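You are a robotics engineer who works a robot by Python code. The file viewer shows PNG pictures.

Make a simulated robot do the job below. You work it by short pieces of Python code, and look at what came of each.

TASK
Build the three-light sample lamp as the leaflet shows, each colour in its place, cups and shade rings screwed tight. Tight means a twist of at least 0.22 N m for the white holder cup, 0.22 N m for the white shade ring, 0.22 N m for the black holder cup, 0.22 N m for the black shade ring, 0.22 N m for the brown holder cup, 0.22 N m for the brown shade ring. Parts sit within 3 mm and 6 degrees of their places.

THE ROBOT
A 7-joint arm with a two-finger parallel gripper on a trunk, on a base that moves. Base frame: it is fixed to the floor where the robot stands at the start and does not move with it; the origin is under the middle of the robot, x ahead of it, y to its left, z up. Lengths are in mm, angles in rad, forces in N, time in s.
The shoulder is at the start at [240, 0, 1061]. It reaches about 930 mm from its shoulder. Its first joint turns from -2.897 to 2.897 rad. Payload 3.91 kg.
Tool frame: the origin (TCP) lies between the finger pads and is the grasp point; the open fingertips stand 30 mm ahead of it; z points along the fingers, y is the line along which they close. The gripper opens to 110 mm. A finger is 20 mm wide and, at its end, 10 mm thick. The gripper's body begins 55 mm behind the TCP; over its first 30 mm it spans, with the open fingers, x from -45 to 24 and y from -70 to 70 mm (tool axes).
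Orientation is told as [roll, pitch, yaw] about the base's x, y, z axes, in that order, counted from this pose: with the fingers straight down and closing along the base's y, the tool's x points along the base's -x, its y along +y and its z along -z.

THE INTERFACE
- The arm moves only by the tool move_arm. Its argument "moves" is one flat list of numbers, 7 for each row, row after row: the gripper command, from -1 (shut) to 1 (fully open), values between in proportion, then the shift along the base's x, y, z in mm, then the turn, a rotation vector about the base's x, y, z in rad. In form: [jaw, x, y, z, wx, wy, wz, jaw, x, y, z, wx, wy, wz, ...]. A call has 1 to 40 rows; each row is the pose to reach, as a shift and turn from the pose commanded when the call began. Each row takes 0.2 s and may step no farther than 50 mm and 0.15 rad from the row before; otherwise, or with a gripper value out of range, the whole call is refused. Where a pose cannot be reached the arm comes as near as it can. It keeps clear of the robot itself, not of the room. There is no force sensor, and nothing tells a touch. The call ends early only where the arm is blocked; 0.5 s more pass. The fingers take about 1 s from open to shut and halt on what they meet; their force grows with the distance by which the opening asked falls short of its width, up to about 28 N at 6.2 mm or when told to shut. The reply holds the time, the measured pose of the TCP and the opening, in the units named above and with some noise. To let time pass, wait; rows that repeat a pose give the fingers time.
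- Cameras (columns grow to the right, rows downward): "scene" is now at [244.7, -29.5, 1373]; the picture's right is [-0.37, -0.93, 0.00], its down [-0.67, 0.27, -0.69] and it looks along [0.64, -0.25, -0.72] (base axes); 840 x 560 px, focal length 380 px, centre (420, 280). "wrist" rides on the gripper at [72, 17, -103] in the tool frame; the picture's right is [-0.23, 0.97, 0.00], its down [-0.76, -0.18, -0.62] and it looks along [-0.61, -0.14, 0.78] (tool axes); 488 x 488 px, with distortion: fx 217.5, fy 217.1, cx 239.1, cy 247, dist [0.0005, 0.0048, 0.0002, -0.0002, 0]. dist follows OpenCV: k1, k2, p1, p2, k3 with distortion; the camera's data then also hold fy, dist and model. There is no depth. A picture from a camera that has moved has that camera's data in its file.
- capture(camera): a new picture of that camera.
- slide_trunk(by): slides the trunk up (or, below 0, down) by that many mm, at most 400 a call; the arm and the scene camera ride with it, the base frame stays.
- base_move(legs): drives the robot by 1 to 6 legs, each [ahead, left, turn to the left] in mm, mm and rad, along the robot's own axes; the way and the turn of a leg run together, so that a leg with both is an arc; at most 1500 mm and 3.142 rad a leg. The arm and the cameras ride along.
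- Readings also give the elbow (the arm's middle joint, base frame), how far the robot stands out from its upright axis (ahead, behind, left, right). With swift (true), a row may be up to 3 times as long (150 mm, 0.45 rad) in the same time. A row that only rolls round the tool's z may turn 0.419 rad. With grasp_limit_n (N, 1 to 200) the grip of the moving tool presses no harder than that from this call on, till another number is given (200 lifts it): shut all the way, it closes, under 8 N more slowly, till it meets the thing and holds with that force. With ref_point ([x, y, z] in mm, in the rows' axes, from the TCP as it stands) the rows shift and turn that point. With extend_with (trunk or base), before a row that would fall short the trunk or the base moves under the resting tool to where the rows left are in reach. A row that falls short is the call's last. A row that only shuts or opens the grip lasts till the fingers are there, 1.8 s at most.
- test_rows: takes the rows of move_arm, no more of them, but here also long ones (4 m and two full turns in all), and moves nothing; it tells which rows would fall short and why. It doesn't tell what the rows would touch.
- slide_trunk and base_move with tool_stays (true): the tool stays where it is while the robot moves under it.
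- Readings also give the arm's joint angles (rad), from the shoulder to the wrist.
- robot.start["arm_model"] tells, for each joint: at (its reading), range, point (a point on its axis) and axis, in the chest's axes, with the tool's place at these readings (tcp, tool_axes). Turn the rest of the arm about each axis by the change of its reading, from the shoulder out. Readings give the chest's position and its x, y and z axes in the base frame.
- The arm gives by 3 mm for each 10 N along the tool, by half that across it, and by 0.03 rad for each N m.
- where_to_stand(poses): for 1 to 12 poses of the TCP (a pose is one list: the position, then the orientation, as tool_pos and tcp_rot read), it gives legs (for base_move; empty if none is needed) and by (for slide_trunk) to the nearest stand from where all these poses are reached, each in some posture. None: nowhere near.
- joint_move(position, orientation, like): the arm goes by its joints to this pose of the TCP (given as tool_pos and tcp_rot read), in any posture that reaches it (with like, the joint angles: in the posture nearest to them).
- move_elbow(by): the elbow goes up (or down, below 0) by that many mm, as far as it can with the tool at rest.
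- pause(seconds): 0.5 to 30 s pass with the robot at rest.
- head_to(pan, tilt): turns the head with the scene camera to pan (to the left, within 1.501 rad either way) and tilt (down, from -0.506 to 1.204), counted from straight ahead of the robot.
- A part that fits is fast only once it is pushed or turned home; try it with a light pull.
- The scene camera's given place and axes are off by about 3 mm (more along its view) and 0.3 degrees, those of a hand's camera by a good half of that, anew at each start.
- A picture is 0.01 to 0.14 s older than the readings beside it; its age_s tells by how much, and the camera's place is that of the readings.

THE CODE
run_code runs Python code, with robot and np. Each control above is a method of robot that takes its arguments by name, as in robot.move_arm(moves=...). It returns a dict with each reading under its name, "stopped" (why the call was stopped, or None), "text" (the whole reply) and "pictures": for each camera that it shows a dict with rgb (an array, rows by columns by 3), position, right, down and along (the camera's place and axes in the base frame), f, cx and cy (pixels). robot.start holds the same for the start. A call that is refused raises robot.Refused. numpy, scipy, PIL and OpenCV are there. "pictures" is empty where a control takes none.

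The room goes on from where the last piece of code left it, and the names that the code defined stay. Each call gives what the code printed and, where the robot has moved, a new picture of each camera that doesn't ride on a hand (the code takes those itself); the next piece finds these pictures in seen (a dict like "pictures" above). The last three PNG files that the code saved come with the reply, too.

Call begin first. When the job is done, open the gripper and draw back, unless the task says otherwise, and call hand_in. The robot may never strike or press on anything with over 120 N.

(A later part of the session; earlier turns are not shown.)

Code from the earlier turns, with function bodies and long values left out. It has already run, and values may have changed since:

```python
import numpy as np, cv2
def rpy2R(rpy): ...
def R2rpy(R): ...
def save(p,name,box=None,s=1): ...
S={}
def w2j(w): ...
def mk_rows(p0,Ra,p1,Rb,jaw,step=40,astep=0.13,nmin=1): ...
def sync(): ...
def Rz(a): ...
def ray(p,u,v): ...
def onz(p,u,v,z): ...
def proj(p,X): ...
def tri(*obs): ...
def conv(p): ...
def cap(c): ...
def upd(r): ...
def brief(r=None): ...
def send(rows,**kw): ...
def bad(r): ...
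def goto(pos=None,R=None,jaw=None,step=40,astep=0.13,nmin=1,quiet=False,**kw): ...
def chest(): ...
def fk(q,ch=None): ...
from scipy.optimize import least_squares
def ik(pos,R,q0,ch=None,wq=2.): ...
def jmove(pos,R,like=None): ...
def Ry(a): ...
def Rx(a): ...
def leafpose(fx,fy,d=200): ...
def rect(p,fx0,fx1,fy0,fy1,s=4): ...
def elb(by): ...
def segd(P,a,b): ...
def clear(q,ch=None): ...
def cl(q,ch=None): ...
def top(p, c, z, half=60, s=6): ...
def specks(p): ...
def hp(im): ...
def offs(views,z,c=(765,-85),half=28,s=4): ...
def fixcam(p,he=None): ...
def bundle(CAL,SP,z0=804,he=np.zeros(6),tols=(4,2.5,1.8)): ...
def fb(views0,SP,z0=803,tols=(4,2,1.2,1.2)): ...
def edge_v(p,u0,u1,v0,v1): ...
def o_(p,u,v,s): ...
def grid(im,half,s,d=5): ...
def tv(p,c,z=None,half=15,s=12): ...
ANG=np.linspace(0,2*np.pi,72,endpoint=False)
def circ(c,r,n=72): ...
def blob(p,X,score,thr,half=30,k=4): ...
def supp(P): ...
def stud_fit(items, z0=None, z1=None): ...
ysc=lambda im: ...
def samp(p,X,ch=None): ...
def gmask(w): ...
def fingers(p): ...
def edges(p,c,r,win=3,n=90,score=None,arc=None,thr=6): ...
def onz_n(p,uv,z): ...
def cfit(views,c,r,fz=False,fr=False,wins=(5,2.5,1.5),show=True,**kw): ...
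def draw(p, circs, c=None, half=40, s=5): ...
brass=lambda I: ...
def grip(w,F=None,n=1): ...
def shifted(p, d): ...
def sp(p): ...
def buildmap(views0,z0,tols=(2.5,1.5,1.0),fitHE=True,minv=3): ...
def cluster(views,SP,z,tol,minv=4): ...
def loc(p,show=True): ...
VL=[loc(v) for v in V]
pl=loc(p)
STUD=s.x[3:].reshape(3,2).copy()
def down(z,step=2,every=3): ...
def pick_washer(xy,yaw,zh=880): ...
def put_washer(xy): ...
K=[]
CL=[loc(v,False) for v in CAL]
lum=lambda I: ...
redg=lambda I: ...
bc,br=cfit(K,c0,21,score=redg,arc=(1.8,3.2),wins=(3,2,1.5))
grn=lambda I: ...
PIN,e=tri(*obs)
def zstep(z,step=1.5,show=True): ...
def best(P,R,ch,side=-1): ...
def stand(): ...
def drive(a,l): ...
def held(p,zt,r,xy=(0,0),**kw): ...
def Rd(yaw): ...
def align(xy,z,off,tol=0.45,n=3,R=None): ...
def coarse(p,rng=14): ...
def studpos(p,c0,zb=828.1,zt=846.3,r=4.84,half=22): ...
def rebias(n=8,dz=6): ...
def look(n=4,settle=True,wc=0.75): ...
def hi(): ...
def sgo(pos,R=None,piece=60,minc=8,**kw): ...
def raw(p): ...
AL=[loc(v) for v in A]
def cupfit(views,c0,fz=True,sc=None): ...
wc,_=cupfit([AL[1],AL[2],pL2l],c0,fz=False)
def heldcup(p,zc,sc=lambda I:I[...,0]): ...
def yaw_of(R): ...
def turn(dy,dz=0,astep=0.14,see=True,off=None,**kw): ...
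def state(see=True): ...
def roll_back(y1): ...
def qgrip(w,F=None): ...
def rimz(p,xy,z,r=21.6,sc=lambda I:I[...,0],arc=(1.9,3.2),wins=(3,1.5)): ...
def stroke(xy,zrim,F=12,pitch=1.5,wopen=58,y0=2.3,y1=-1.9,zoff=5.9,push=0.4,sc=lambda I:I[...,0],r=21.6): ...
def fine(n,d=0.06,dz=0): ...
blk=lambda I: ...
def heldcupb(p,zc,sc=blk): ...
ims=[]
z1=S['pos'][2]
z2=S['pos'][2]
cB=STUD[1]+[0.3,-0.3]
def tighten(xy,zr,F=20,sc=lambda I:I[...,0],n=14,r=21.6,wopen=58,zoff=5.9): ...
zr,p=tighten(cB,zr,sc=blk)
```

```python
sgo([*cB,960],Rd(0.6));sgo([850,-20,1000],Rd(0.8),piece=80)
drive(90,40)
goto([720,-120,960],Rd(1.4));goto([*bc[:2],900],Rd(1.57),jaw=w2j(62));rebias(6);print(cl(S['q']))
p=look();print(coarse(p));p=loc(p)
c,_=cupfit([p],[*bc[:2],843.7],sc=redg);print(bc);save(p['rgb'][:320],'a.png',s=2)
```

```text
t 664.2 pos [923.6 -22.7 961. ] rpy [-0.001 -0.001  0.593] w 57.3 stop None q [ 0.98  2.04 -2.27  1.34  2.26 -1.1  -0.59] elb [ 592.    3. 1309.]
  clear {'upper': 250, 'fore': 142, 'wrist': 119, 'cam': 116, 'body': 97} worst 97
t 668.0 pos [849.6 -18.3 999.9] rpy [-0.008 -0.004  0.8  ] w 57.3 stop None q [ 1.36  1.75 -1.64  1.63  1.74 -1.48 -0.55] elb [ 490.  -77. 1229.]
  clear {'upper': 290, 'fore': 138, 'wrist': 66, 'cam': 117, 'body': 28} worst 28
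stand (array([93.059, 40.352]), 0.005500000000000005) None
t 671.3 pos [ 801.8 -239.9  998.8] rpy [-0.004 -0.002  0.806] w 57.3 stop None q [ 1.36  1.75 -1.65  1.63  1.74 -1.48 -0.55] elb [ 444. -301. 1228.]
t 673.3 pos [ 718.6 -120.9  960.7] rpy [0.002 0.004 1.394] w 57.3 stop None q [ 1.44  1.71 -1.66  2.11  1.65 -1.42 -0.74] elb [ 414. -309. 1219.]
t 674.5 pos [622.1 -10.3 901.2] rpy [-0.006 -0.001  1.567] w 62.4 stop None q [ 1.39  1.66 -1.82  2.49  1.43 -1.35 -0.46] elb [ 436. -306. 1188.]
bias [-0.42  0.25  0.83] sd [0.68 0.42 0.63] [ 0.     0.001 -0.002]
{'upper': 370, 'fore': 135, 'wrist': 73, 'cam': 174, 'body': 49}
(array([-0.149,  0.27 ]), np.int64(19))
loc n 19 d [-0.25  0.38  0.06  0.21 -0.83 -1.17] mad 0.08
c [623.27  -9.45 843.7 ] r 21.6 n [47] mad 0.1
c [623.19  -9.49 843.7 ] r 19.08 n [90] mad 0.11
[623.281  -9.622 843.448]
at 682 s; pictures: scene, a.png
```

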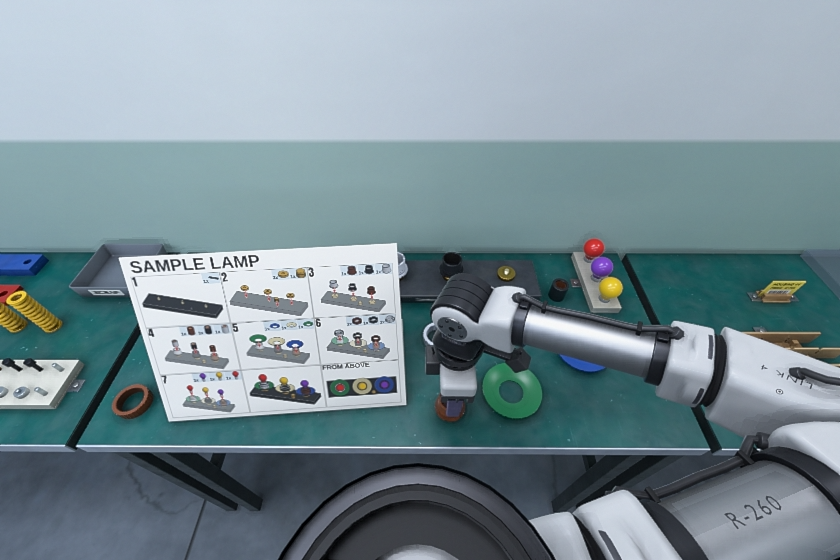

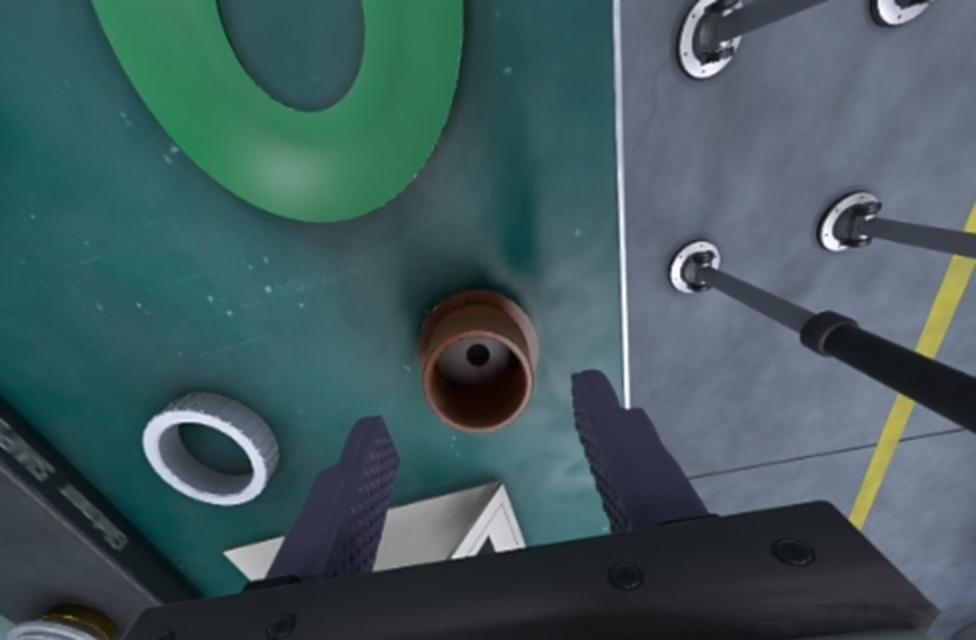

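```python
goto([623.25,-9.7,849.5],step=15);grip(None,12,2)
p=loc(look());zc=p['tp'][2]-843.7;print(zc);h,h2,q=heldcupb(p,zc,sc=redg);h3,_,_=held(p,zc,19.0,score=lambda I:-I[...,0],wins=(1.5,1.2))
goto([623.25,-15,930],step=25);goto([800,-130,935],Rd(0.7));sgo([*STUD[2],935],Rd(0.3),piece=130);goto([*STUD[2],905])
p=look();h,h2,q=heldcupb(p,zc,sc=redg);save(draw(q,[(h,21.6),(h2,26.9)],half=70,s=4),'b.png')
ob=(h[:2]+h2[:2])/2
p=align(STUD[2],899,[*ob,-44-zc])
ims=[]
for z in(896,894,892):
    p=zstep(z);ims.append(p['rgb'][150:280,180:300])
save(np.hstack(ims),'a.png',s=3)
```

```text
t 682.9 pos [623.4 -10.2 850.3] rpy [0.001 0.    1.568] w 62.4 stop None q [ 1.36  1.59 -1.96  2.44  1.28 -1.3  -0.45] elb [ 442. -306. 1160.]
t 684.9 pos [623.6  -9.4 848.4] rpy [0.001 0.    1.568] w 42.7 stop None q [ 1.36  1.59 -1.96  2.44  1.28 -1.3  -0.45] elb [ 444. -309. 1158.]
loc n 13 d [ 0.16 -0.1  -0.47 -0.11  0.76 -0.26] mad 0.06
5.050650109537742
c [ 0.17 -0.1  -5.05] r 21.6 n [29] mad 0.0
c [ -0.16   0.01 -38.75] r 26.9 n [31] mad 0.09
c [ 0.47  0.02 -5.05] r 19.13 n [61] mad 0.08
t 686.7 pos [623.  -15.3 929.1] rpy [0.001 0.    1.568] w 42.7 stop None q [ 1.43  1.69 -1.72  2.5   1.53 -1.38 -0.5 ] elb [ 422. -306. 1200.]
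t 688.6 pos [ 800.1 -129.2  935.3] rpy [0.    0.002 0.697] w 42.7 stop None q [ 1.26  1.66 -1.71  1.83  1.62 -1.42 -0.13] elb [ 479. -290. 1192.]
t 691.1 pos [ 923.  -147.5  934.7] rpy [0.001 0.002 0.296] w 42.7 stop None q [ 0.89  1.82 -1.99  1.28  1.94 -1.26 -0.01] elb [ 579. -212. 1238.]
  clear {'upper': 316, 'fore': 231, 'wrist': 212, 'cam': 210, 'body': 190} worst 190
t 692.0 pos [ 923.3 -148.2  903.9] rpy [-0.002 -0.006  0.299] w 42.7 stop None q [ 0.88  1.78 -2.02  1.28  1.92 -1.21 -0.01] elb [ 584. -213. 1223.]
c [-0.13  0.19 -5.05] r 21.6 n [29] mad 0.09
c [  0.13   0.12 -38.75] r 26.9 n [31] mad 0.18
loc n 14 d [-0.81 -0.4  -1.03 -0.04  0.03  0.08] mad 0.1
err [0.84 0.52] tip z 848.9 tilt [ 0.001 -0.004]
err [-0.28  0.52] tip z 849.6 tilt [ 0.001 -0.004]
err [-0.34 -0.46] tip z 849.3 tilt [ 0.    -0.004]
cmd 896 read lag [0.7 0.4 0.1] seen lag [-0.3 -0.5 -0.5] rpy [-0.    -0.004  0.298] w 42.7 
cmd 894 read lag [-0.2 -0.5 -1.9] seen lag [-0.5 -1.  -1.8] rpy [-0.002 -0.004  0.298] w 42.7 
cmd 892 read lag [-0.2 -0.5  0.1] seen lag [-0.5 -0.9  0.2] rpy [-0.002 -0.004  0.298] w 42.7
at 699 s; pictures: scene, b.png, a.png
```

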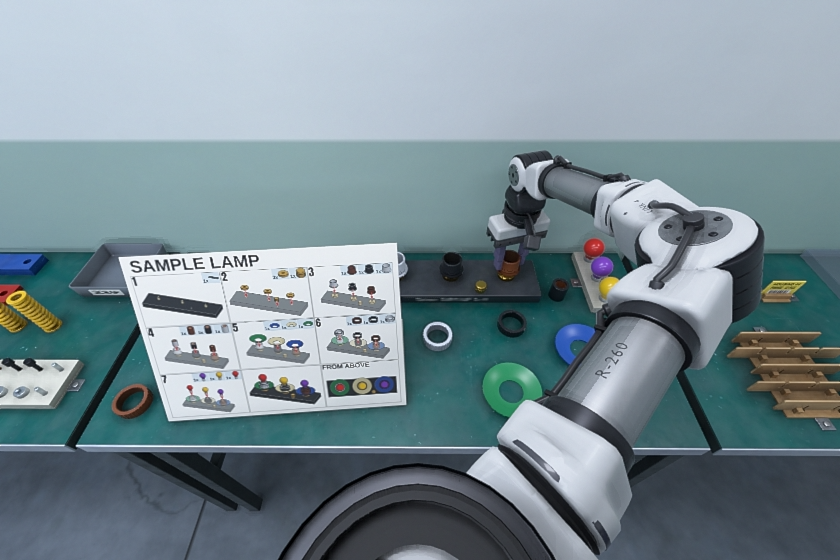

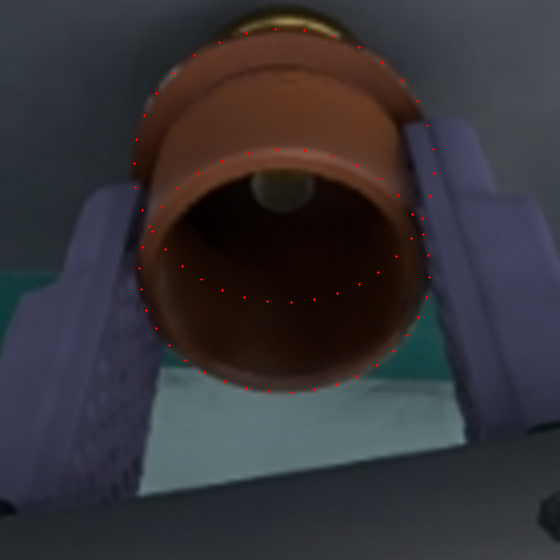

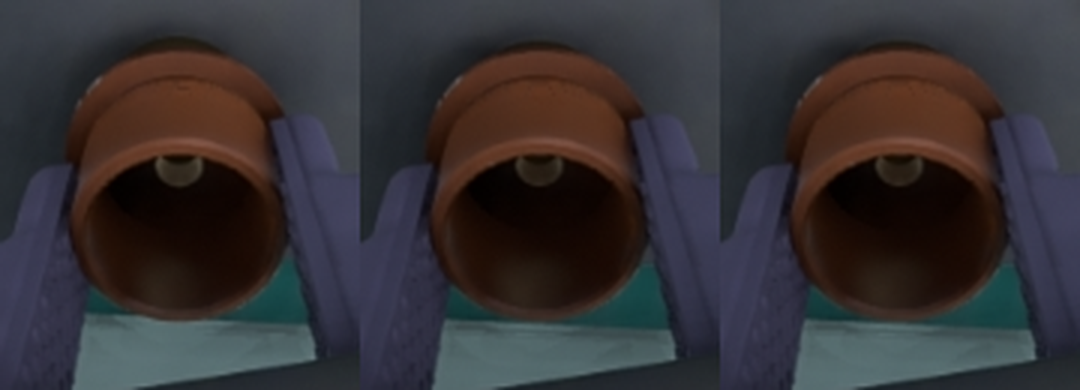

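```python
goto([*S['cp'][:2],891.3],quiet=True)
turn(-1.1,-0.2,see=False);turn(-1.1,-0.3,see=False)
z1=S['pos'][2]
goto([*S['cp'][:2],895.2],quiet=True);state(False);z2=S['pos'][2]
goto([*S['cp'][:2],892.8],quiet=True);state(False)
assert z2-z1<0.6
cR=STUD[2]+[0.1,0.]
zr=887.3
for i in range(6): zr,p=stroke(cR,zr,sc=redg)
save(p['rgb'][100:320,100:380],'a.png',s=3)
```

```text
yaw -0.80 cmd z 891.1 read z 891.8 lag [-0.1 -0.4  0.7] rotlag [-5. -1.  0.] w 42.7
yaw -1.90 cmd z 890.8 read z 891.9 lag [ 0.3 -0.4  1.1] rotlag [-4.  3.  2.] w 42.7
yaw -1.90 cmd z 895.2 read z 892.0 lag [ 0.3 -0.4 -3.2] rotlag [-4.  4.  2.] w 42.7
yaw -1.90 cmd z 892.8 read z 892.0 lag [ 0.3 -0.4 -0.8] rotlag [-4.  4.  2.] w 42.7
rim z 886.52 clear 201
yaw 2.30 cmd z 892.4 read z 891.8 lag [ 0.9 -1.2 -0.6] rotlag [ 0.  3. -0.] w 42.9
yaw 0.20 cmd z 891.5 read z 890.7 lag [ 0.5 -0.2 -0.8] rotlag [ 1. -1.  2.] w 42.7
yaw -1.90 cmd z 891.0 read z 890.5 lag [ 0.7 -0.8 -0.5] rotlag [-2.  1. -1.] w 42.7
rim z 885.70 clear 203
yaw 2.30 cmd z 891.6 read z 891.9 lag [ 0.  -0.6  0.3] rotlag [1. 2. 1.] w 42.8
yaw 0.20 cmd z 890.7 read z 891.4 lag [ 0.2 -0.6  0.7] rotlag [ 4. -2.  1.] w 42.8
yaw -1.90 cmd z 890.2 read z 890.5 lag [-1.3  0.3  0.3] rotlag [-1. -4. -3.] w 42.8
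rim z 884.71 clear 203
yaw 2.30 cmd z 890.6 read z 890.5 lag [-0.3  0.1 -0.1] rotlag [2. 3. 3.] w 42.4
yaw 0.20 cmd z 889.7 read z 890.0 lag [-0.2 -0.   0.3] rotlag [ 2. -6. -3.] w 42.4
yaw -1.90 cmd z 889.2 read z 890.3 lag [-0.1 -0.4  1.1] rotlag [-4.  0. -2.] w 42.4
rim z 883.50 clear 202
yaw 2.30 cmd z 889.4 read z 888.8 lag [-0.8 -0.2 -0.6] rotlag [4. 3. 0.] w 42.2
yaw 0.20 cmd z 888.5 read z 888.3 lag [-1.  -0.2 -0.2] rotlag [ 2. -4. -2.] w 42.1
yaw -1.90 cmd z 888.0 read z 887.0 lag [ 1.2  0.6 -1. ] rotlag [-6.  1. -2.] w 42.1
rim z 882.76 clear 202
yaw 2.30 cmd z 888.7 read z 887.8 lag [-0.8  0.6 -0.9] rotlag [-1.  2.  3.] w 42.0
yaw 0.20 cmd z 887.8 read z 887.3 lag [-0.8  0.6 -0.5] rotlag [ 1. -4.  0.] w 42.0
yaw -1.90 cmd z 887.3 read z 888.0 lag [0.4 0.1 0.7] rotlag [-5.  2.  0.] w 42.0
rim z 881.64 clear 203
yaw 2.30 cmd z 887.5 read z 887.7 lag [-0.4  0.5  0.2] rotlag [1. 1. 3.] w 41.9
yaw 0.20 cmd z 886.6 read z 887.3 lag [-0.2  0.4  0.7] rotlag [ 1. -8.  5.] w 41.9
yaw -1.90 cmd z 886.1 read z 886.6 lag [-1.1 -0.6  0.5] rotlag [0. 1. 9.] w 43.4
at 817 s; pictures: scene, a.png
```

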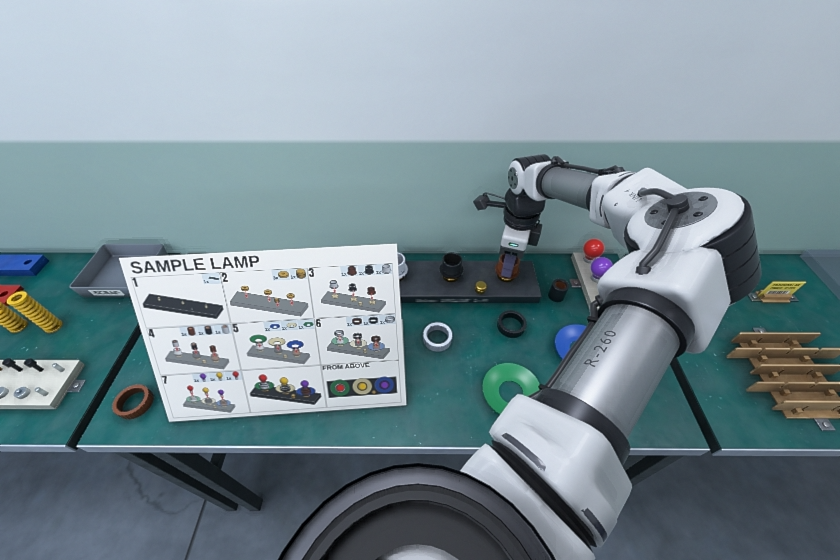

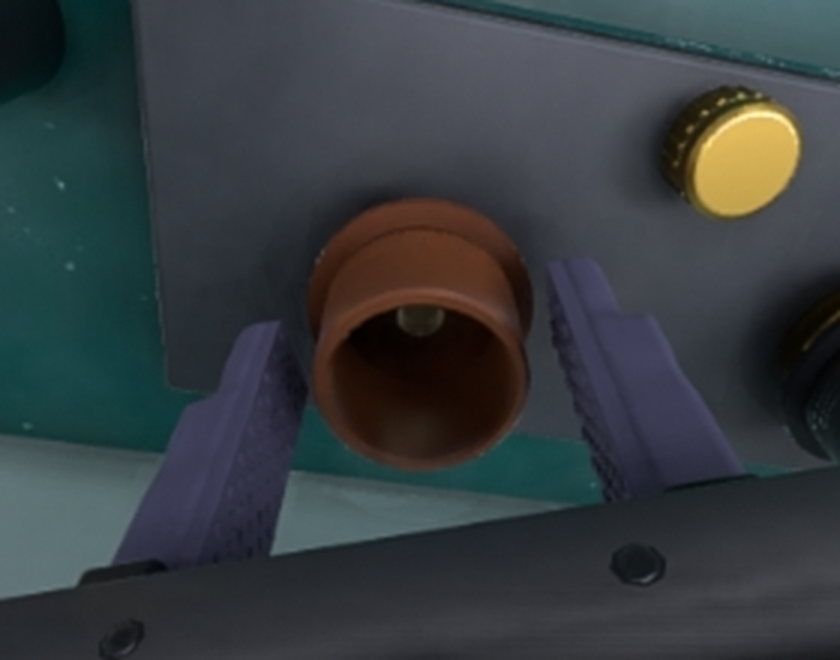

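```python
zr,p=tighten(cR,zr,sc=redg)
goto([*cR,945],Rd(0.2),step=25)
C=[]
for P,yaw in[((900,-240,945),0.0),((870,-300,960),0.0),((770,-390,930),0.0)]:
    goto(P,Rd(yaw));C.append(look())
save(np.vstack([np.hstack([C[0]['rgb'][:300],C[1]['rgb'][:300]]),np.hstack([C[2]['rgb'][:300],C[2]['rgb'][:300]*0])]),'a.png',s=1.8)
```

```text
rim 880.56
lag [1. 1. 4. 3. 1.]
w   [57.5 57.5 57.5 57.5 57.5]
lag [ 9. 10. 11. 12. 18. 19. 19. 17. 12. 13. 11.  8. 10. 11.]
w   [42.7 42.5 42.5 42.  42.7 42.5 42.9 43.3 43.3 43.3 43.3 42.8 42.9 42.2]
yaw -0.24 cmd z 886.5 read z 887.0 lag [-0.4 -0.9  0.5] rotlag [ 1. -0.  1.] w 58.1
rim 880.71 lag over free 16.6
t 840.2 pos [ 923.1 -148.6  946.9] rpy [-0.001 -0.004  0.197] w 58.1 stop None q [ 0.92  1.78 -1.9   1.29  1.87 -1.32  0.1 ] elb [ 576. -222. 1232.]
t 841.2 pos [ 900.3 -239.4  946.6] rpy [ 0.    -0.004  0.   ] w 58.1 stop None q [ 1.03  1.78 -1.93  1.22  1.9  -1.32  0.11] elb [ 547. -244. 1230.]
t 842.5 pos [ 869.6 -300.2  960.2] rpy [ 0.    -0.003  0.002] w 58.1 stop None q [ 1.13  1.79 -1.92  1.2   1.91 -1.34 -0.  ] elb [ 517. -267. 1234.]
t 844.4 pos [ 769.2 -391.8  930.3] rpy [-0.002 -0.003  0.002] w 58.1 stop None q [ 1.4   1.78 -1.94  1.32  1.88 -1.27 -0.16] elb [ 432. -305. 1229.]
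at 845 s; pictures: scene, a.png
```

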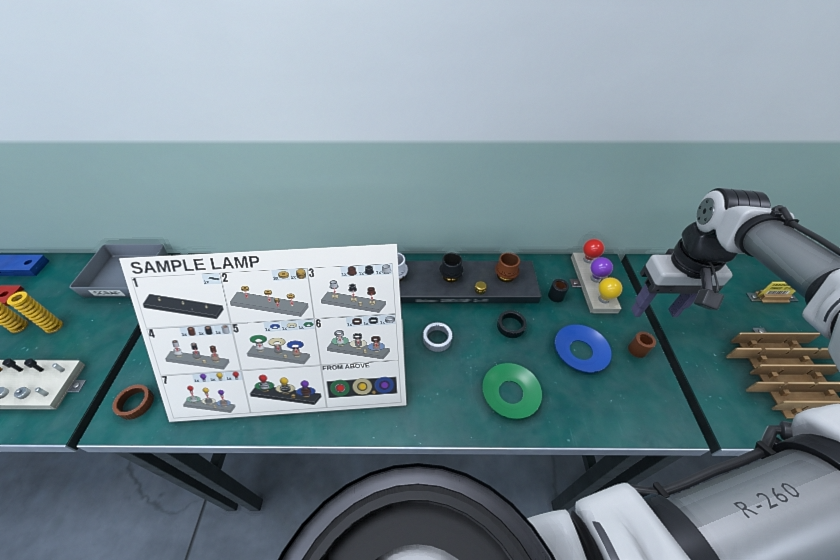

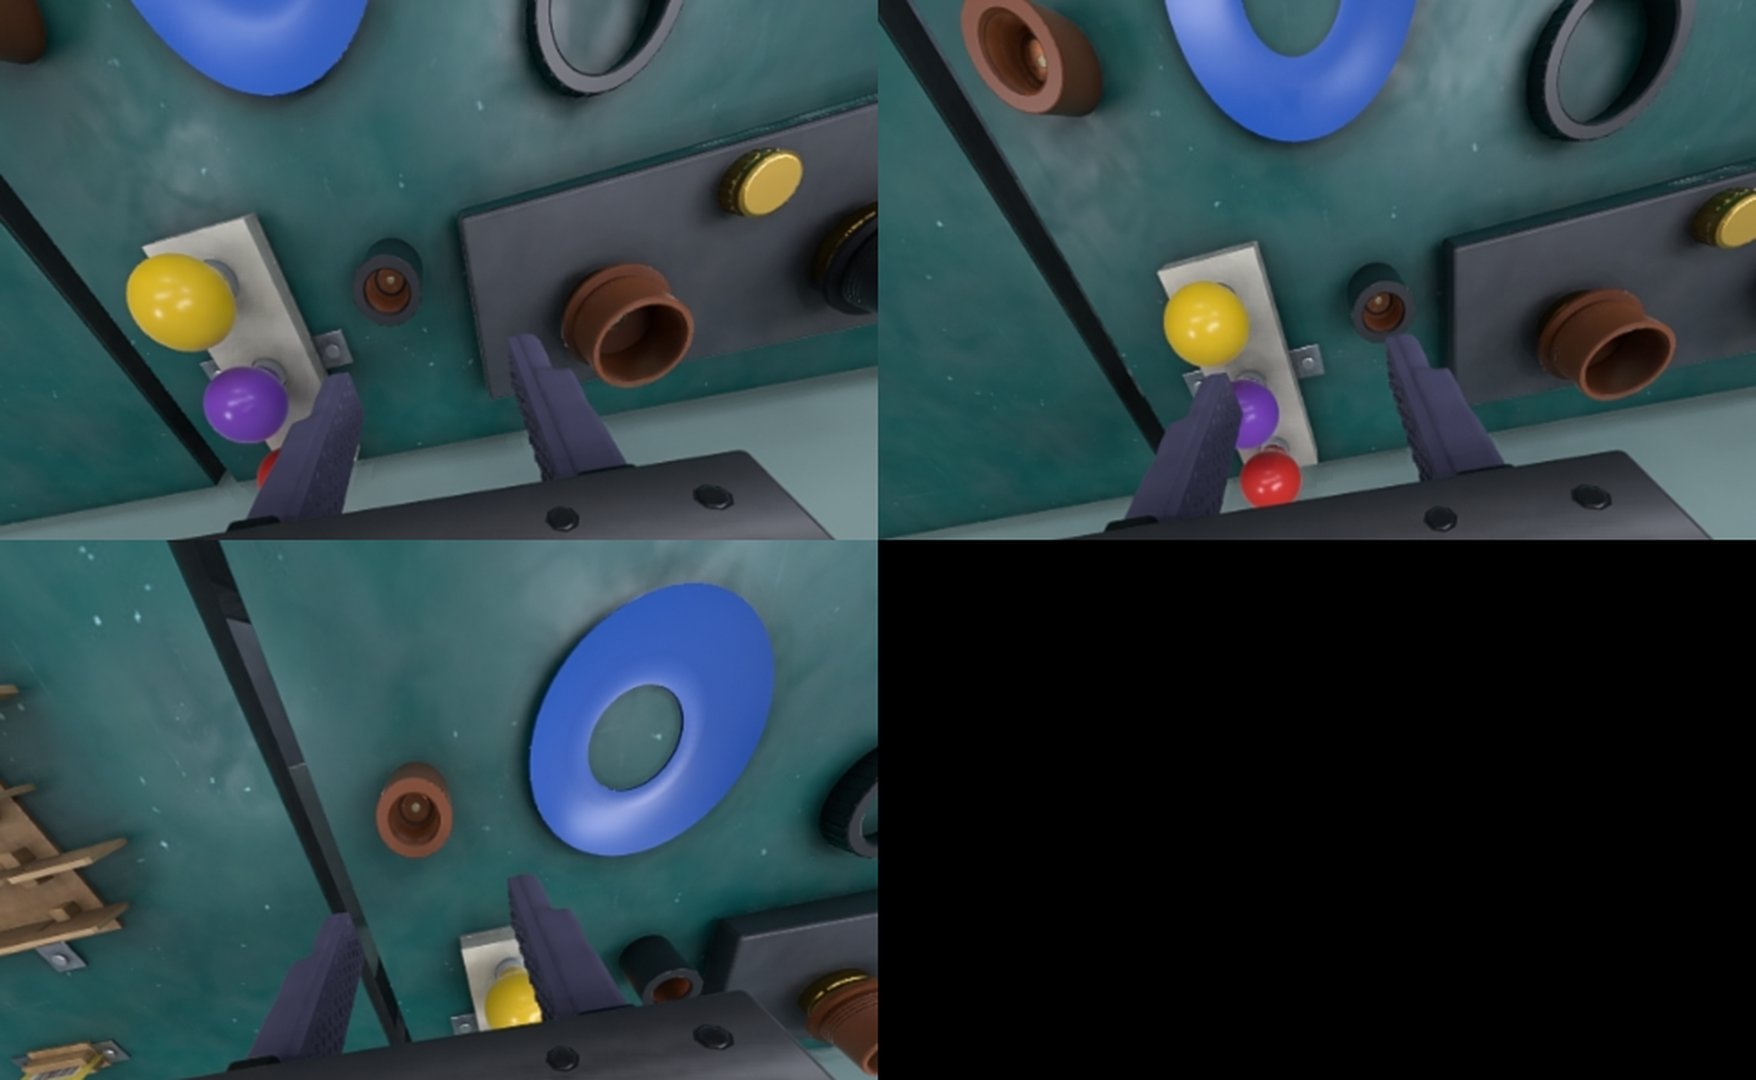

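```python
CLo=[loc(v) for v in C]
c0=onz(CLo[2],414/1.8,278/1.8,841.5);brs,r=cfit([CLo[2],CLo[1]],c0,18,score=redg,arc=(1.5,3.2),wins=(3,2,1.5),fr=True)
c0=onz(CLo[0],388/1.8,290/1.8,841.5);bks,r=cfit([CLo[0],CLo[1],VL[0],pl],[*c0[:2],840],11.1,score=redg,wins=(3,2,1.5))
blue=lambda I:I[...,2]-I[...,1]
bs,r=cfit([CLo[2],CLo[1]],[745,-282,813.2],54.2,score=blue,wins=(6,3,1.5));bs2,r=cfit([CLo[2],CLo[1]],[*bs[:2],801.6],22.6,score=lambda I:-blue(I),wins=(3,1.5))
bkr,r=cfit([CL[0],CL[1],CL[2],CL[3],CL[8]],[800,-149,819.3],22.5,score=lambda I:-I[...,0],wins=(4,2,1.5))
def sphere(obs,c0,r0=22):
    H=[(p,supp(b)) for p,b in obs]
    def f(x):
        res=[]
        for p,h in H:
            d=x[:3]-p['position'];D=np.linalg.norm(d);d/=D;u=np.cross(d,[0,0,1.]);u/=np.linalg.norm(u);v=np.cross(d,u)
            rr=x[3]*np.sqrt(1-(x[3]/D)**2);cc=x[:3]-d*x[3]**2/D
            res.append(supp(proj(p,cc+rr*(np.cos(ANG)[:,None]*u+np.sin(ANG)[:,None]*v)))-h)
        return np.concatenate(res)
    s=least_squares(f,np.r_[c0,r0],loss='cauchy',f_scale=.4);print('sphere',s.x.round(2),np.median(np.abs(s.fun)).round(2));return s.x
yel=lambda im:im[...,0]-im[...,2]-0.0*im[...,1]
pur=lambda im:im[...,2]-im[...,1]
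red=lambda im:im[...,0]-im[...,1]
c0=tri(o_(CLo[0],180,302,1.8),o_(CLo[1],328,324,1.8))[0];print(c0)
BY=sphere([(v,blob(v,c0,yel,50,half=45)) for v in CLo[:2]],c0)
c0=tri(o_(CLo[0],246,404,1.8),o_(pl,28,585,2.5))[0];print(c0)
BP=sphere([(v,blob(v,c0,pur,35,half=45)) for v in (CLo[0],CLo[1])],c0)
c0=tri(o_(CLo[1],393,480,1.8),o_(pl,138,700,2.5))[0];print(c0)
BRd=sphere([(v,blob(v,c0,red,50,half=45)) for v in (CLo[1],pl)],c0)
```

```text
loc n 15 d [ 0.06 -0.12  0.16  0.42  0.11 -1.21] mad 0.07
loc n 14 d [-0.58  0.37 -0.28  0.22  0.99 -1.03] mad 0.12
loc n 5 d [-0.4   0.53  0.1   0.67  0.06  0.8 ] mad 0.07
c [ 748.71 -393.46  841.29] r 18 n [47, 32] mad 0.1
c [ 886.27 -260.45  839.65] r 11.16 n [85, 63, 83, 83] mad 0.11
c [ 747.27 -280.32  813.56] r 54.0 n [90, 41] mad 0.11
c [ 747.28 -280.06  801.69] r 22.51 n [90, 38] mad 0.1
c [ 803.29 -146.59  818.04] r 23.27 n [90, 90, 90, 90, 90] mad 0.29
[ 863.518 -355.016  859.689]
sphere [ 865.06 -355.65  856.52   22.22] 0.15
[ 928.536 -361.436  848.973]
sphere [ 923.9  -354.19  858.96   21.84] 0.21
[ 982.913 -354.355  858.523]
sphere [ 984.21 -354.93  857.28   21.43] 0.26
at 845 s; pictures: none, as the robot has not moved
```

```python
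def sockfit(p,c0,sc_out,sc_in):
    c,r=cfit([p],[*c0[:2],841.5],18,fz=True,fr=True,score=sc_out,arc=(1.5,3.2),wins=(3,2,1.5),thr=3)
    c2,r2=cfit([p],[*c[:2],840.1],11.1,fz=True,score=sc_in,wins=(1.5,1.2),thr=3);return c,c2
def heldsock(p,zs,sc_out,sc_in):
    h,r,q=held(p,zs,18,score=sc_out,arc=(1.9,3.2),fr=True,wins=(2,1.5),thr=3)
    h2,r2,q=held(p,zs+1.4,11.1,xy=h[:2],score=sc_in,wins=(1.5,1.2),thr=3)
    h3,r3,q=held(p,zs+41.3,17.9,xy=h[:2],score=sc_out,arc=(0,1.1),fr=True,wins=(2,1.5),thr=3)
    save(draw(q,[(h,18),(h2,r2),(h3,17.9)],c=h+[0,0,-10],half=55,s=5),'b.png');return h,h2,h3
goto([*brs[:2],895],Rd(0),jaw=w2j(52))
p=loc(look());c,c2=sockfit(p,brs,redg,lambda I:-I[...,1]);assert np.linalg.norm(c[:2]-brs[:2])<1.5
goto([*brs[:2],865.5],step=12);grip(None,20,2)
p=loc(look());zs=p['tp'][2]-841.5;print(zs);heldsock(p,zs,redg,lambda I:-I[...,1])
goto([*brs[:2],965],step=30);goto([*cR,965],Rd(0.2))
p=look();h,h2,h3=heldsock(p,zs,redg,lambda I:-I[...,1]);save(p['rgb'][:320],'a.png',s=2)
```

```text
t 845.9 pos [ 747.9 -393.8  895.6] rpy [-0.002 -0.001  0.001] w 52.0 stop None q [ 1.44  1.74 -1.96  1.36  1.83 -1.23 -0.15] elb [ 415. -309. 1214.]
loc n 5 d [ 0.02  0.13  0.08  0.47 -0.18 -0.31] mad 0.08
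c [ 748.36 -393.05  841.5 ] r 18 n [47] mad 0.08
c [ 749.15 -392.89  840.1 ] r 12.01 n [88] mad 0.12
t 847.4 pos [ 749.4 -393.7  866.2] rpy [ 0.    -0.001  0.001] w 52.0 stop None q [ 1.42  1.69 -2.    1.34  1.8  -1.18 -0.15] elb [ 419. -308. 1199.]
t 848.9 pos [ 749.5 -393.7  866.2] rpy [ 0.    -0.001  0.001] w 35.1 stop None q [ 1.42  1.69 -2.    1.34  1.8  -1.18 -0.15] elb [ 419. -308. 1199.]
loc: too few 3
24.174999999999955
c [ -0.21  -0.   -24.17] r 18 n [26] mad 0.08
c [  0.62   0.34 -25.57] r 11.85 n [75] mad 0.14
c [  0.45  -0.06 -65.47] r 17.9 n [32] mad 0.05
t 850.7 pos [ 747.3 -394.8  965.4] rpy [ 0.    -0.001  0.001] w 35.1 stop None q [ 1.46  1.83 -1.9   1.39  1.9  -1.31 -0.16] elb [ 406. -304. 1248.]
t 852.9 pos [ 924.6 -148.3  964.4] rpy [-0.004  0.001  0.202] w 35.1 stop None q [ 0.92  1.81 -1.89  1.28  1.89 -1.34  0.09] elb [ 576. -221. 1241.]
c [ -0.41  -0.06 -24.17] r 18 n [25] mad 0.03
c [  0.34   0.03 -25.57] r 11.58 n [67] mad 0.19
c [  0.43  -0.02 -65.47] r 17.9 n [31] mad 0.1
at 853 s; pictures: scene, b.png, a.png
```

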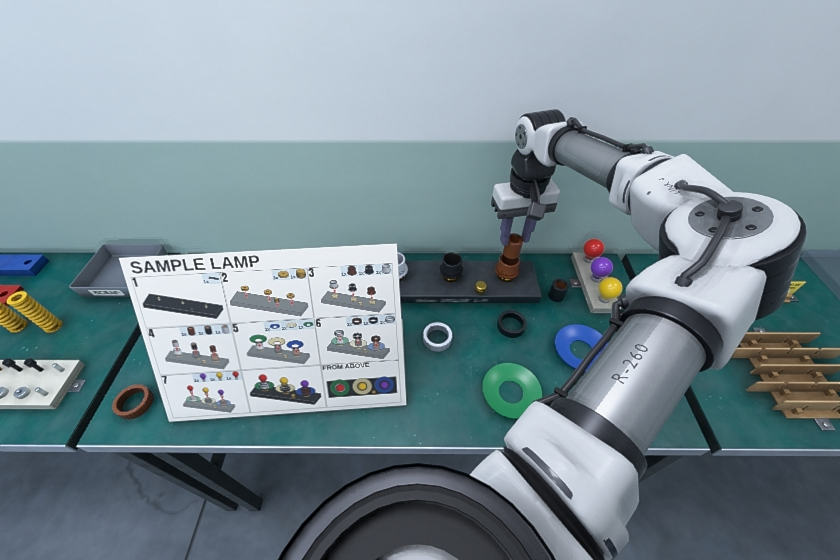

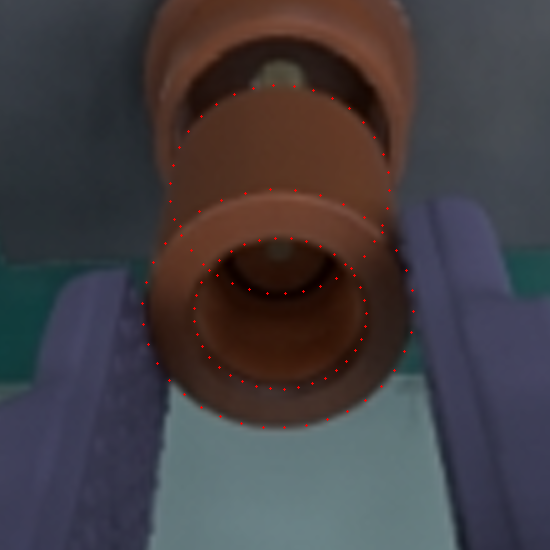

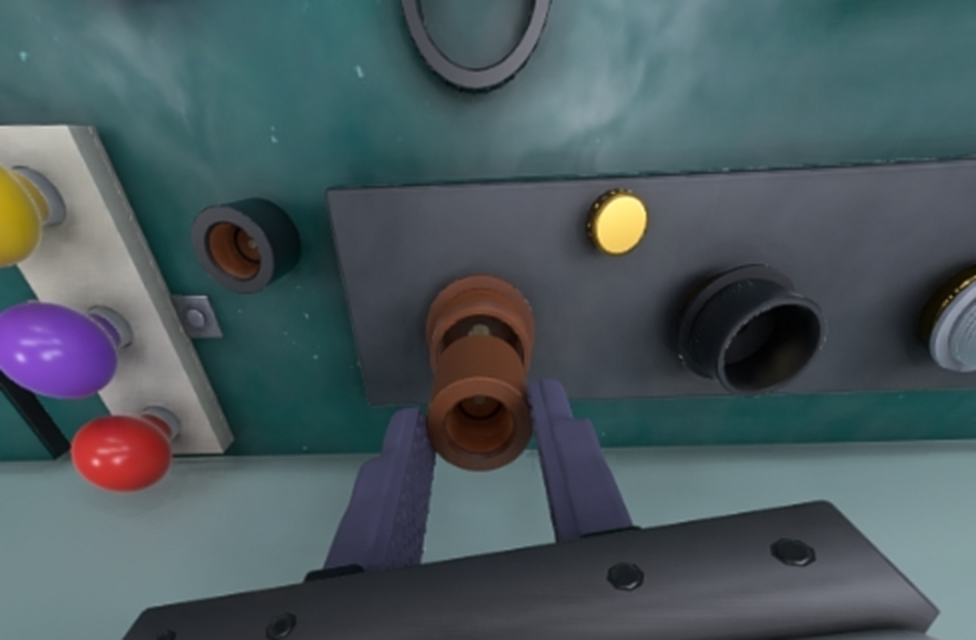

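```python
p=align(STUD[2],950,[0.1,0,-66])
for z in(946,942,936,928,920,916,914,912,910):
    p=zstep(z,step=3)
    if p['tp'][2]-z>2.5:break
heldsock(p,zs,redg,lambda I:-I[...,1])
```

```text
loc n 17 d [ 0.05 -0.11  0.08  0.77 -2.16 -0.88] mad 0.09
err [-0.22  0.35] tip z 883.9 tilt [-0.003 -0.002]
cmd 946 read lag [1.7 0.4 0.3] seen lag [ 0.1 -0.3  0.1] rpy [-0.004  0.001  0.205] w 35.1 
cmd 942 read lag [ 0.9  0.1 -0.7] seen lag [ 0.4 -0.  -0.1] rpy [-0.004  0.001  0.205] w 35.1 
cmd 936 read lag [-1.1  0.9  0.6] seen lag [-0.4 -0.4 -0.4] rpy [-0.004  0.001  0.205] w 35.1 
cmd 928 read lag [ 0.3  1.1 -0.5] seen lag [-0.2  0.4 -0. ] rpy [-0.004  0.001  0.205] w 35.1 
cmd 920 read lag [-0.4  0.  -0.2] seen lag [-0.1 -0.1 -0.1] rpy [-0.004  0.001  0.205] w 35.1 
cmd 916 read lag [ 0.2 -0.5  0.3] seen lag [-0.3 -0.   0.4] rpy [-0.004  0.001  0.205] w 35.1 
cmd 914 read lag [ 0.2 -0.6  1.7] seen lag [-0.2  0.   1.6] rpy [-0.004  0.001  0.205] w 35.1 
cmd 912 read lag [ 0.2 -0.6  3.7] seen lag [-0.   0.1  3.6] rpy [-0.004  0.001  0.205] w 35.1 
c [ -0.16  -0.02 -24.17] r 18 n [26] mad 0.02
c [  0.35  -0.03 -25.57] r 11.59 n [67] mad 0.17
c [ -0.16  -0.02 -65.47] r 17.9 n [0] mad 0.0
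at 864 s; pictures: scene, b.png
```

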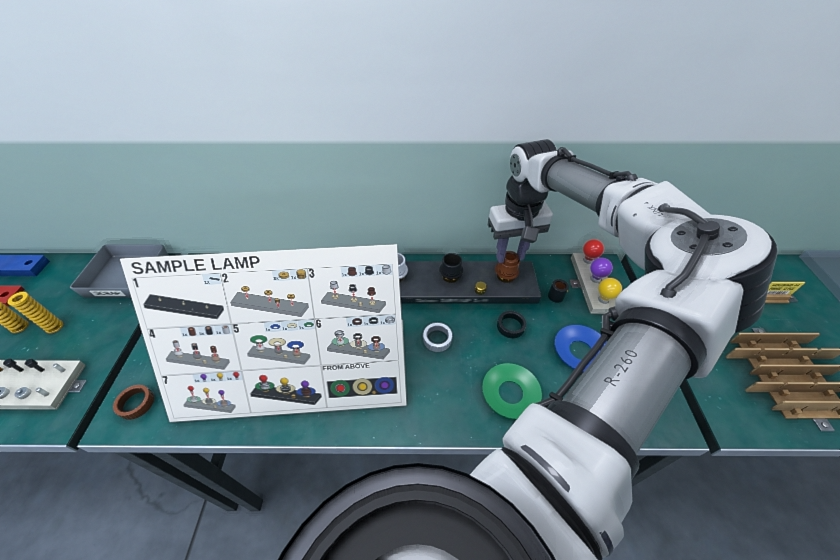

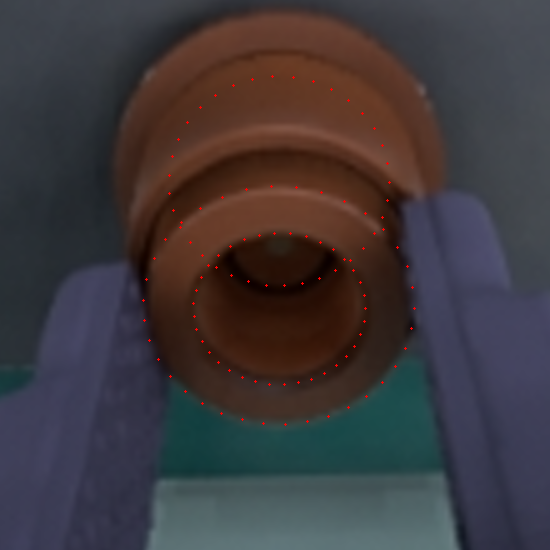

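```python
for vs,c in(([AL[1],AL[2]],wc),([K[1],K[2]],bc)):
    for v in vs:
        for r0,arc in((5.0,(0,3.2)),(18.7,(2.2,3.2))):
            z=810
            for win in(2.5,1.5):
                e=edges(v,np.array([*c[:2],z]),r0,win,arc=arc,thr=1.5)
                s=least_squares(lambda x:np.r_[np.linalg.norm(onz_n(v,e,x[0])[:,:2]-c[:2],axis=1)-x[1],(x[1]-r0)*(10 if r0>10 else .01)],[z,r0],loss='cauchy',f_scale=.3);z=s.x[0]
            print(r0,s.x.round(2),len(e),end=' | ')
        print()
for z in(916,918,920):p=zstep(z)
```

```text
5.0 [811.8   5.2] 90 | 18.7 [812.47  18.7 ] 27 | 
5.0 [812.15   5.19] 90 | 18.7 [815.33  18.7 ] 27 | 
5.0 [812.11   4.9 ] 90 | 18.7 [811.29  18.7 ] 27 | 
5.0 [812.32   4.91] 90 | 18.7 [811.32  18.7 ] 27 | 
cmd 916 read lag [ 0.3 -0.5 -0.3] seen lag [-0.2 -0.1 -0.3] rpy [-0.004  0.001  0.205] w 35.1 
cmd 918 read lag [ 0.4 -0.7 -2.3] seen lag [-0.1 -0.2 -2.3] rpy [-0.002  0.001  0.205] w 35.1 
cmd 920 read lag [ 0.4 -0.6 -4.3] seen lag [-0.1 -0.2 -4.3] rpy [-0.002  0.002  0.205] w 35.1
at 868 s; pictures: scene
```

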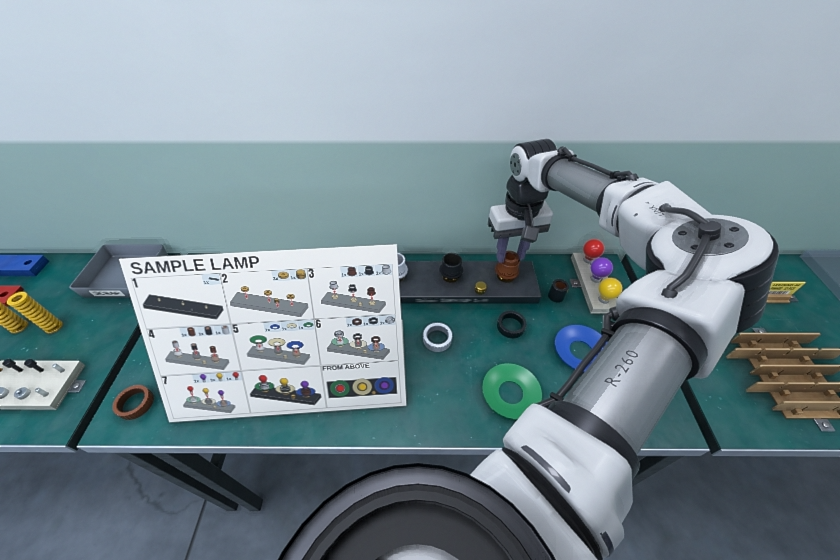

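```python
goto([*S['cp'][:2],915.7],quiet=True);grip(50,n=2);goto([*S['cp'][:2],950],step=20)
goto([*bks[:2],950],Rd(0));goto([*bks[:2],895],jaw=w2j(52),step=25)
p=loc(look());c,c2=sockfit(p,bks,lambda I:I[...,0]-I[...,1],redg);assert np.linalg.norm(c2[:2]-bks[:2])<1.5
goto([*bks[:2],864.5],step=12);grip(None,20,2);assert 33<S['w']<37
p=loc(look());zs=p['tp'][2]-841.5;print(zs);h,h2,h3=heldsock(p,zs,redg,redg)
goto([*bks[:2],975],step=30);goto([*cB,975],Rd(0.2));hi()
p=look();h,h2,h3=heldsock(p,zs,redg,redg);save(p['rgb'][:320],'a.png',s=2)
```

```text
t 868.9 pos [ 924.5 -148.2  915.9] rpy [-0.004  0.002  0.205] w 49.9 stop None q [ 0.91  1.73 -1.93  1.28  1.84 -1.29  0.1 ] elb [ 584. -222. 1213.]
t 869.7 pos [ 922.8 -148.   951.9] rpy [-0.004  0.002  0.202] w 49.9 stop None q [ 0.92  1.78 -1.9   1.29  1.87 -1.33  0.1 ] elb [ 578. -221. 1232.]
t 870.8 pos [ 886.1 -259.7  949.9] rpy [ 0.002 -0.001  0.003] w 49.9 stop None q [ 1.08  1.78 -1.92  1.24  1.9  -1.32  0.08] elb [ 531. -259. 1233.]
t 872.2 pos [ 885.9 -260.6  894.7] rpy [ 0.005 -0.     0.003] w 52.2 stop None q [ 1.06  1.71 -1.97  1.22  1.85 -1.25  0.08] elb [ 541. -259. 1202.]
loc n 15 d [-0.96 -0.41 -0.23 -2.    0.87 -2.59] mad 0.09
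c [ 885.86 -260.53  841.5 ] r 18 n [47] mad 0.1
c [ 886.   -260.45  840.1 ] r 11.27 n [90] mad 0.1
t 873.6 pos [ 886.5 -260.4  864.6] rpy [ 0.005 -0.     0.003] w 52.2 stop None q [ 1.04  1.66 -2.    1.19  1.83 -1.21  0.08] elb [ 543. -254. 1187.]
t 875.4 pos [ 886.5 -260.4  864.6] rpy [ 0.005 -0.     0.003] w 34.4 stop None q [ 1.04  1.66 -2.    1.19  1.83 -1.21  0.08] elb [ 543. -254. 1187.]
loc n 11 d [-0.6  -0.14  0.02 -0.57  0.42 -3.06] mad 0.07
23.040057968172846
c [  0.11   0.01 -23.04] r 18 n [26] mad 0.06
c [  0.13   0.1  -24.44] r 11.22 n [90] mad 0.11
c [  0.96  -0.32 -64.34] r 17.9 n [30] mad 0.08
t 877.2 pos [ 886.3 -260.1  975. ] rpy [ 0.    -0.002 -0.001] w 34.4 stop None q [ 1.09  1.81 -1.89  1.23  1.91 -1.36  0.08] elb [ 531. -256. 1242.]
t 879.2 pos [924.1 -23.8 976.2] rpy [-0.001  0.     0.195] w 34.4 stop None q [ 0.78  1.84 -1.87  1.42  1.89 -1.33  0.36] elb [ 606. -184. 1256.]
c [ -0.01   0.11 -23.04] r 18 n [26] mad 0.1
c [  0.09   0.05 -24.44] r 11.19 n [90] mad 0.1
c [ -0.01   0.11 -64.34] r 17.9 n [0] mad 0.0
at 881 s; pictures: scene, b.png, a.png
```

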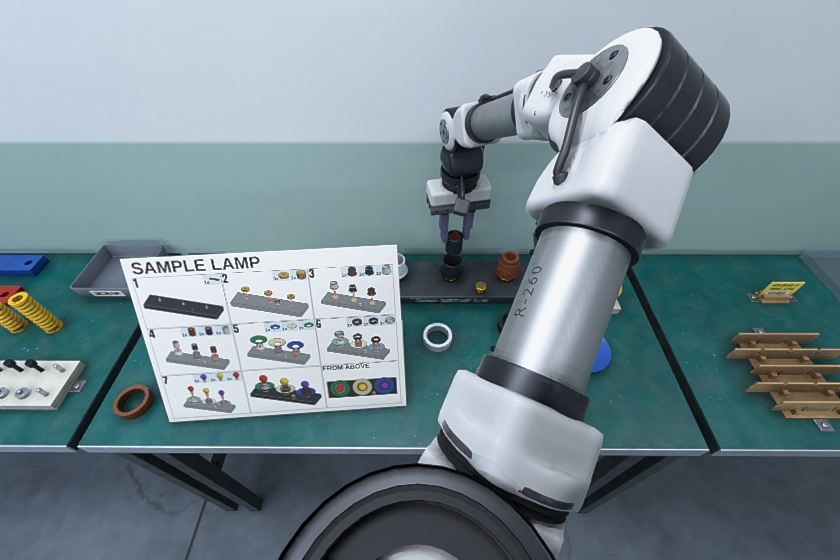

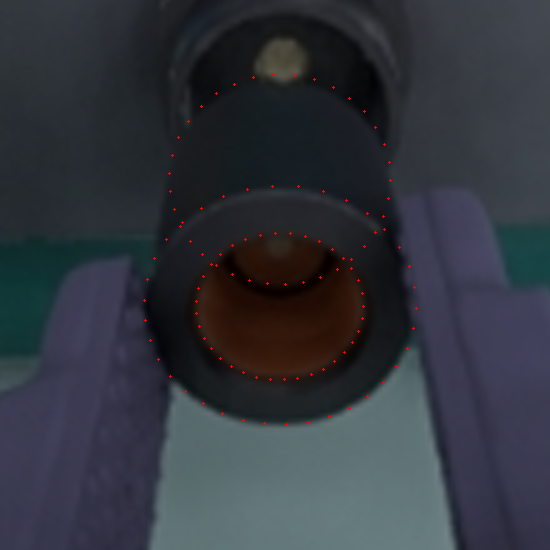

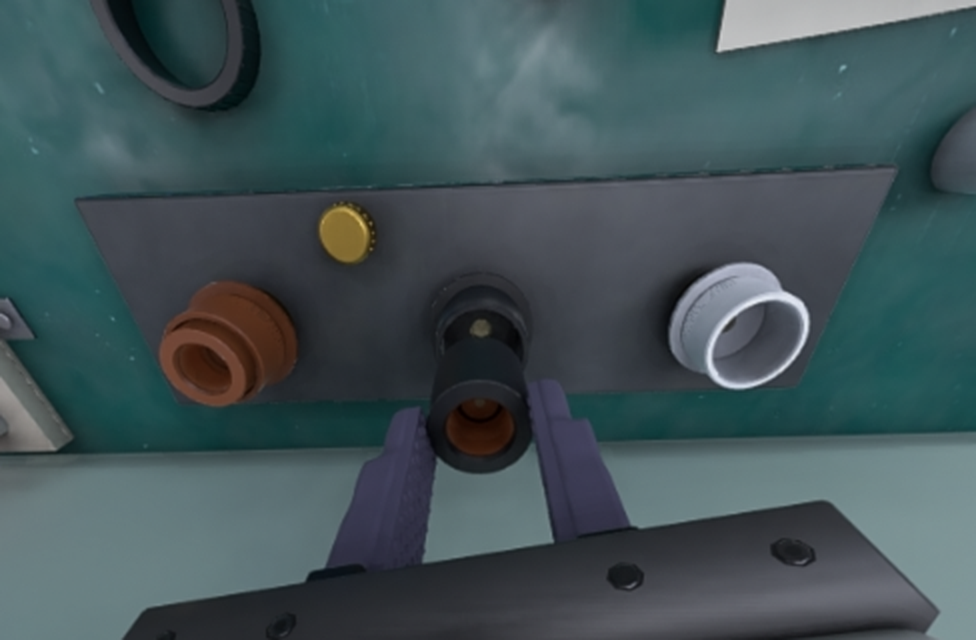

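```python
def put_sock(xy,zs,off=(0.2,0)):
    zseat=891.3+zs
    p=align(xy,zseat+34.5,[*off,-zs-41.8])
    for dz in(30,26,16,5):
        p=zstep(zseat+dz,step=3);assert p['tp'][2]-S['cp'][2]<1.8
    for dz in(1,-1.5,-3.8): p=zstep(zseat+dz)
    z1=S['pos'][2];p=zstep(zseat+3.3);z2=S['pos'][2];print('pull moved',round(z2-z1,1),'top',round(p['tp'][2]-zs,1))
    assert z2-z1<0.7
    goto([*S['cp'][:2],zseat],quiet=True);grip(50,n=2);goto([*S['cp'][:2],945],step=20)
put_sock(STUD[1],zs)
for P,yaw in[((857,223,900),1.5),((857,223,865),1.5),((857,223,865),-1.5),((857,223,865),2.2)]:
    print(P,yaw,[(q3,c) for q3,q,c in best(np.array(P,float),Rd(yaw),chest())][-2:])
```

```text
loc n 13 d [-0.27 -0.53  1.05 -0.6  -0.56  0.29] mad 0.1
err [0.61 0.76] tip z 885.4 tilt [ 0. -0.]
err [ 0.55 -0.21] tip z 885.2 tilt [0.    0.001]
err [-0.55 -0.1 ] tip z 884.9 tilt [0.001 0.001]
cmd 944.3 read lag [-1.1 -0.5 -0.5] seen lag [-0.3 -0.2  0.6] rpy [0.001 0.    0.202] w 34.4 
cmd 940.3 read lag [-1.3 -0.2  0.3] seen lag [-0.7 -0.2  1. ] rpy [0.001 0.    0.202] w 34.4 
cmd 930.3 read lag [-1.7 -0.3  2.1] seen lag [-0.7 -0.5  1.2] rpy [0.001 0.    0.202] w 34.4 
cmd 919.3 read lag [-1.  -0.   1.4] seen lag [-0.6 -0.7  0.6] rpy [0.    0.004 0.202] w 34.4 
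cmd 915.3 read lag [0.8 0.4 0.9] seen lag [-0.5 -0.4  1.6] rpy [0.002 0.004 0.203] w 34.4 
cmd 912.8 read lag [-0.6 -0.8  1.3] seen lag [-0.7 -0.4  2. ] rpy [0.    0.001 0.201] w 34.4 
cmd 910.5 read lag [-1.1  0.1  4.2] seen lag [-1.3 -0.6  4.4] rpy [0.001 0.001 0.202] w 34.4 
cmd 917.6 read lag [-1.1  0.1 -2.9] seen lag [-1.2 -0.5 -2.7] rpy [0.001 0.003 0.201] w 34.4 
pull moved 0.0 top 891.9
t 896.6 pos [923.  -22.9 914.8] rpy [0.001 0.003 0.201] w 50.0 stop None q [ 0.72  1.85 -2.05  1.41  1.96 -1.16  0.34] elb [ 621. -164. 1252.]
t 897.4 pos [923.8 -22.  944.6] rpy [0.001 0.001 0.202] w 50.0 stop None q [ 0.74  1.88 -2.01  1.42  1.97 -1.21  0.33] elb [ 614. -169. 1268.]
(857, 223, 900) 1.5 [(2.2, {'upper': 208, 'fore': 45, 'wrist': 27, 'cam': 44, 'body': 37}), (2.45, {'upper': 232, 'fore': 47, 'wrist': 27, 'cam': 44, 'body': 37})]
(857, 223, 865) 1.5 [(2.2, {'upper': 182, 'fore': 24, 'wrist': 27, 'cam': 61, 'body': 54}), (2.45, {'upper': 205, 'fore': 28, 'wrist': 27, 'cam': 61, 'body': 54})]
(857, 223, 865) -1.5 [(2.2, {'upper': 182, 'fore': 24, 'wrist': 27, 'cam': 104, 'body': 52}), (2.45, {'upper': 205, 'fore': 28, 'wrist': 27, 'cam': 104, 'body': 52})]
(857, 223, 865) 2.2 [(2.2, {'upper': 182, 'fore': 24, 'wrist': 27, 'cam': 110, 'body': 55}), (2.45, {'upper': 205, 'fore': 28, 'wrist': 27, 'cam': 110, 'body': 55})]
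at 897 s; pictures: scene
```

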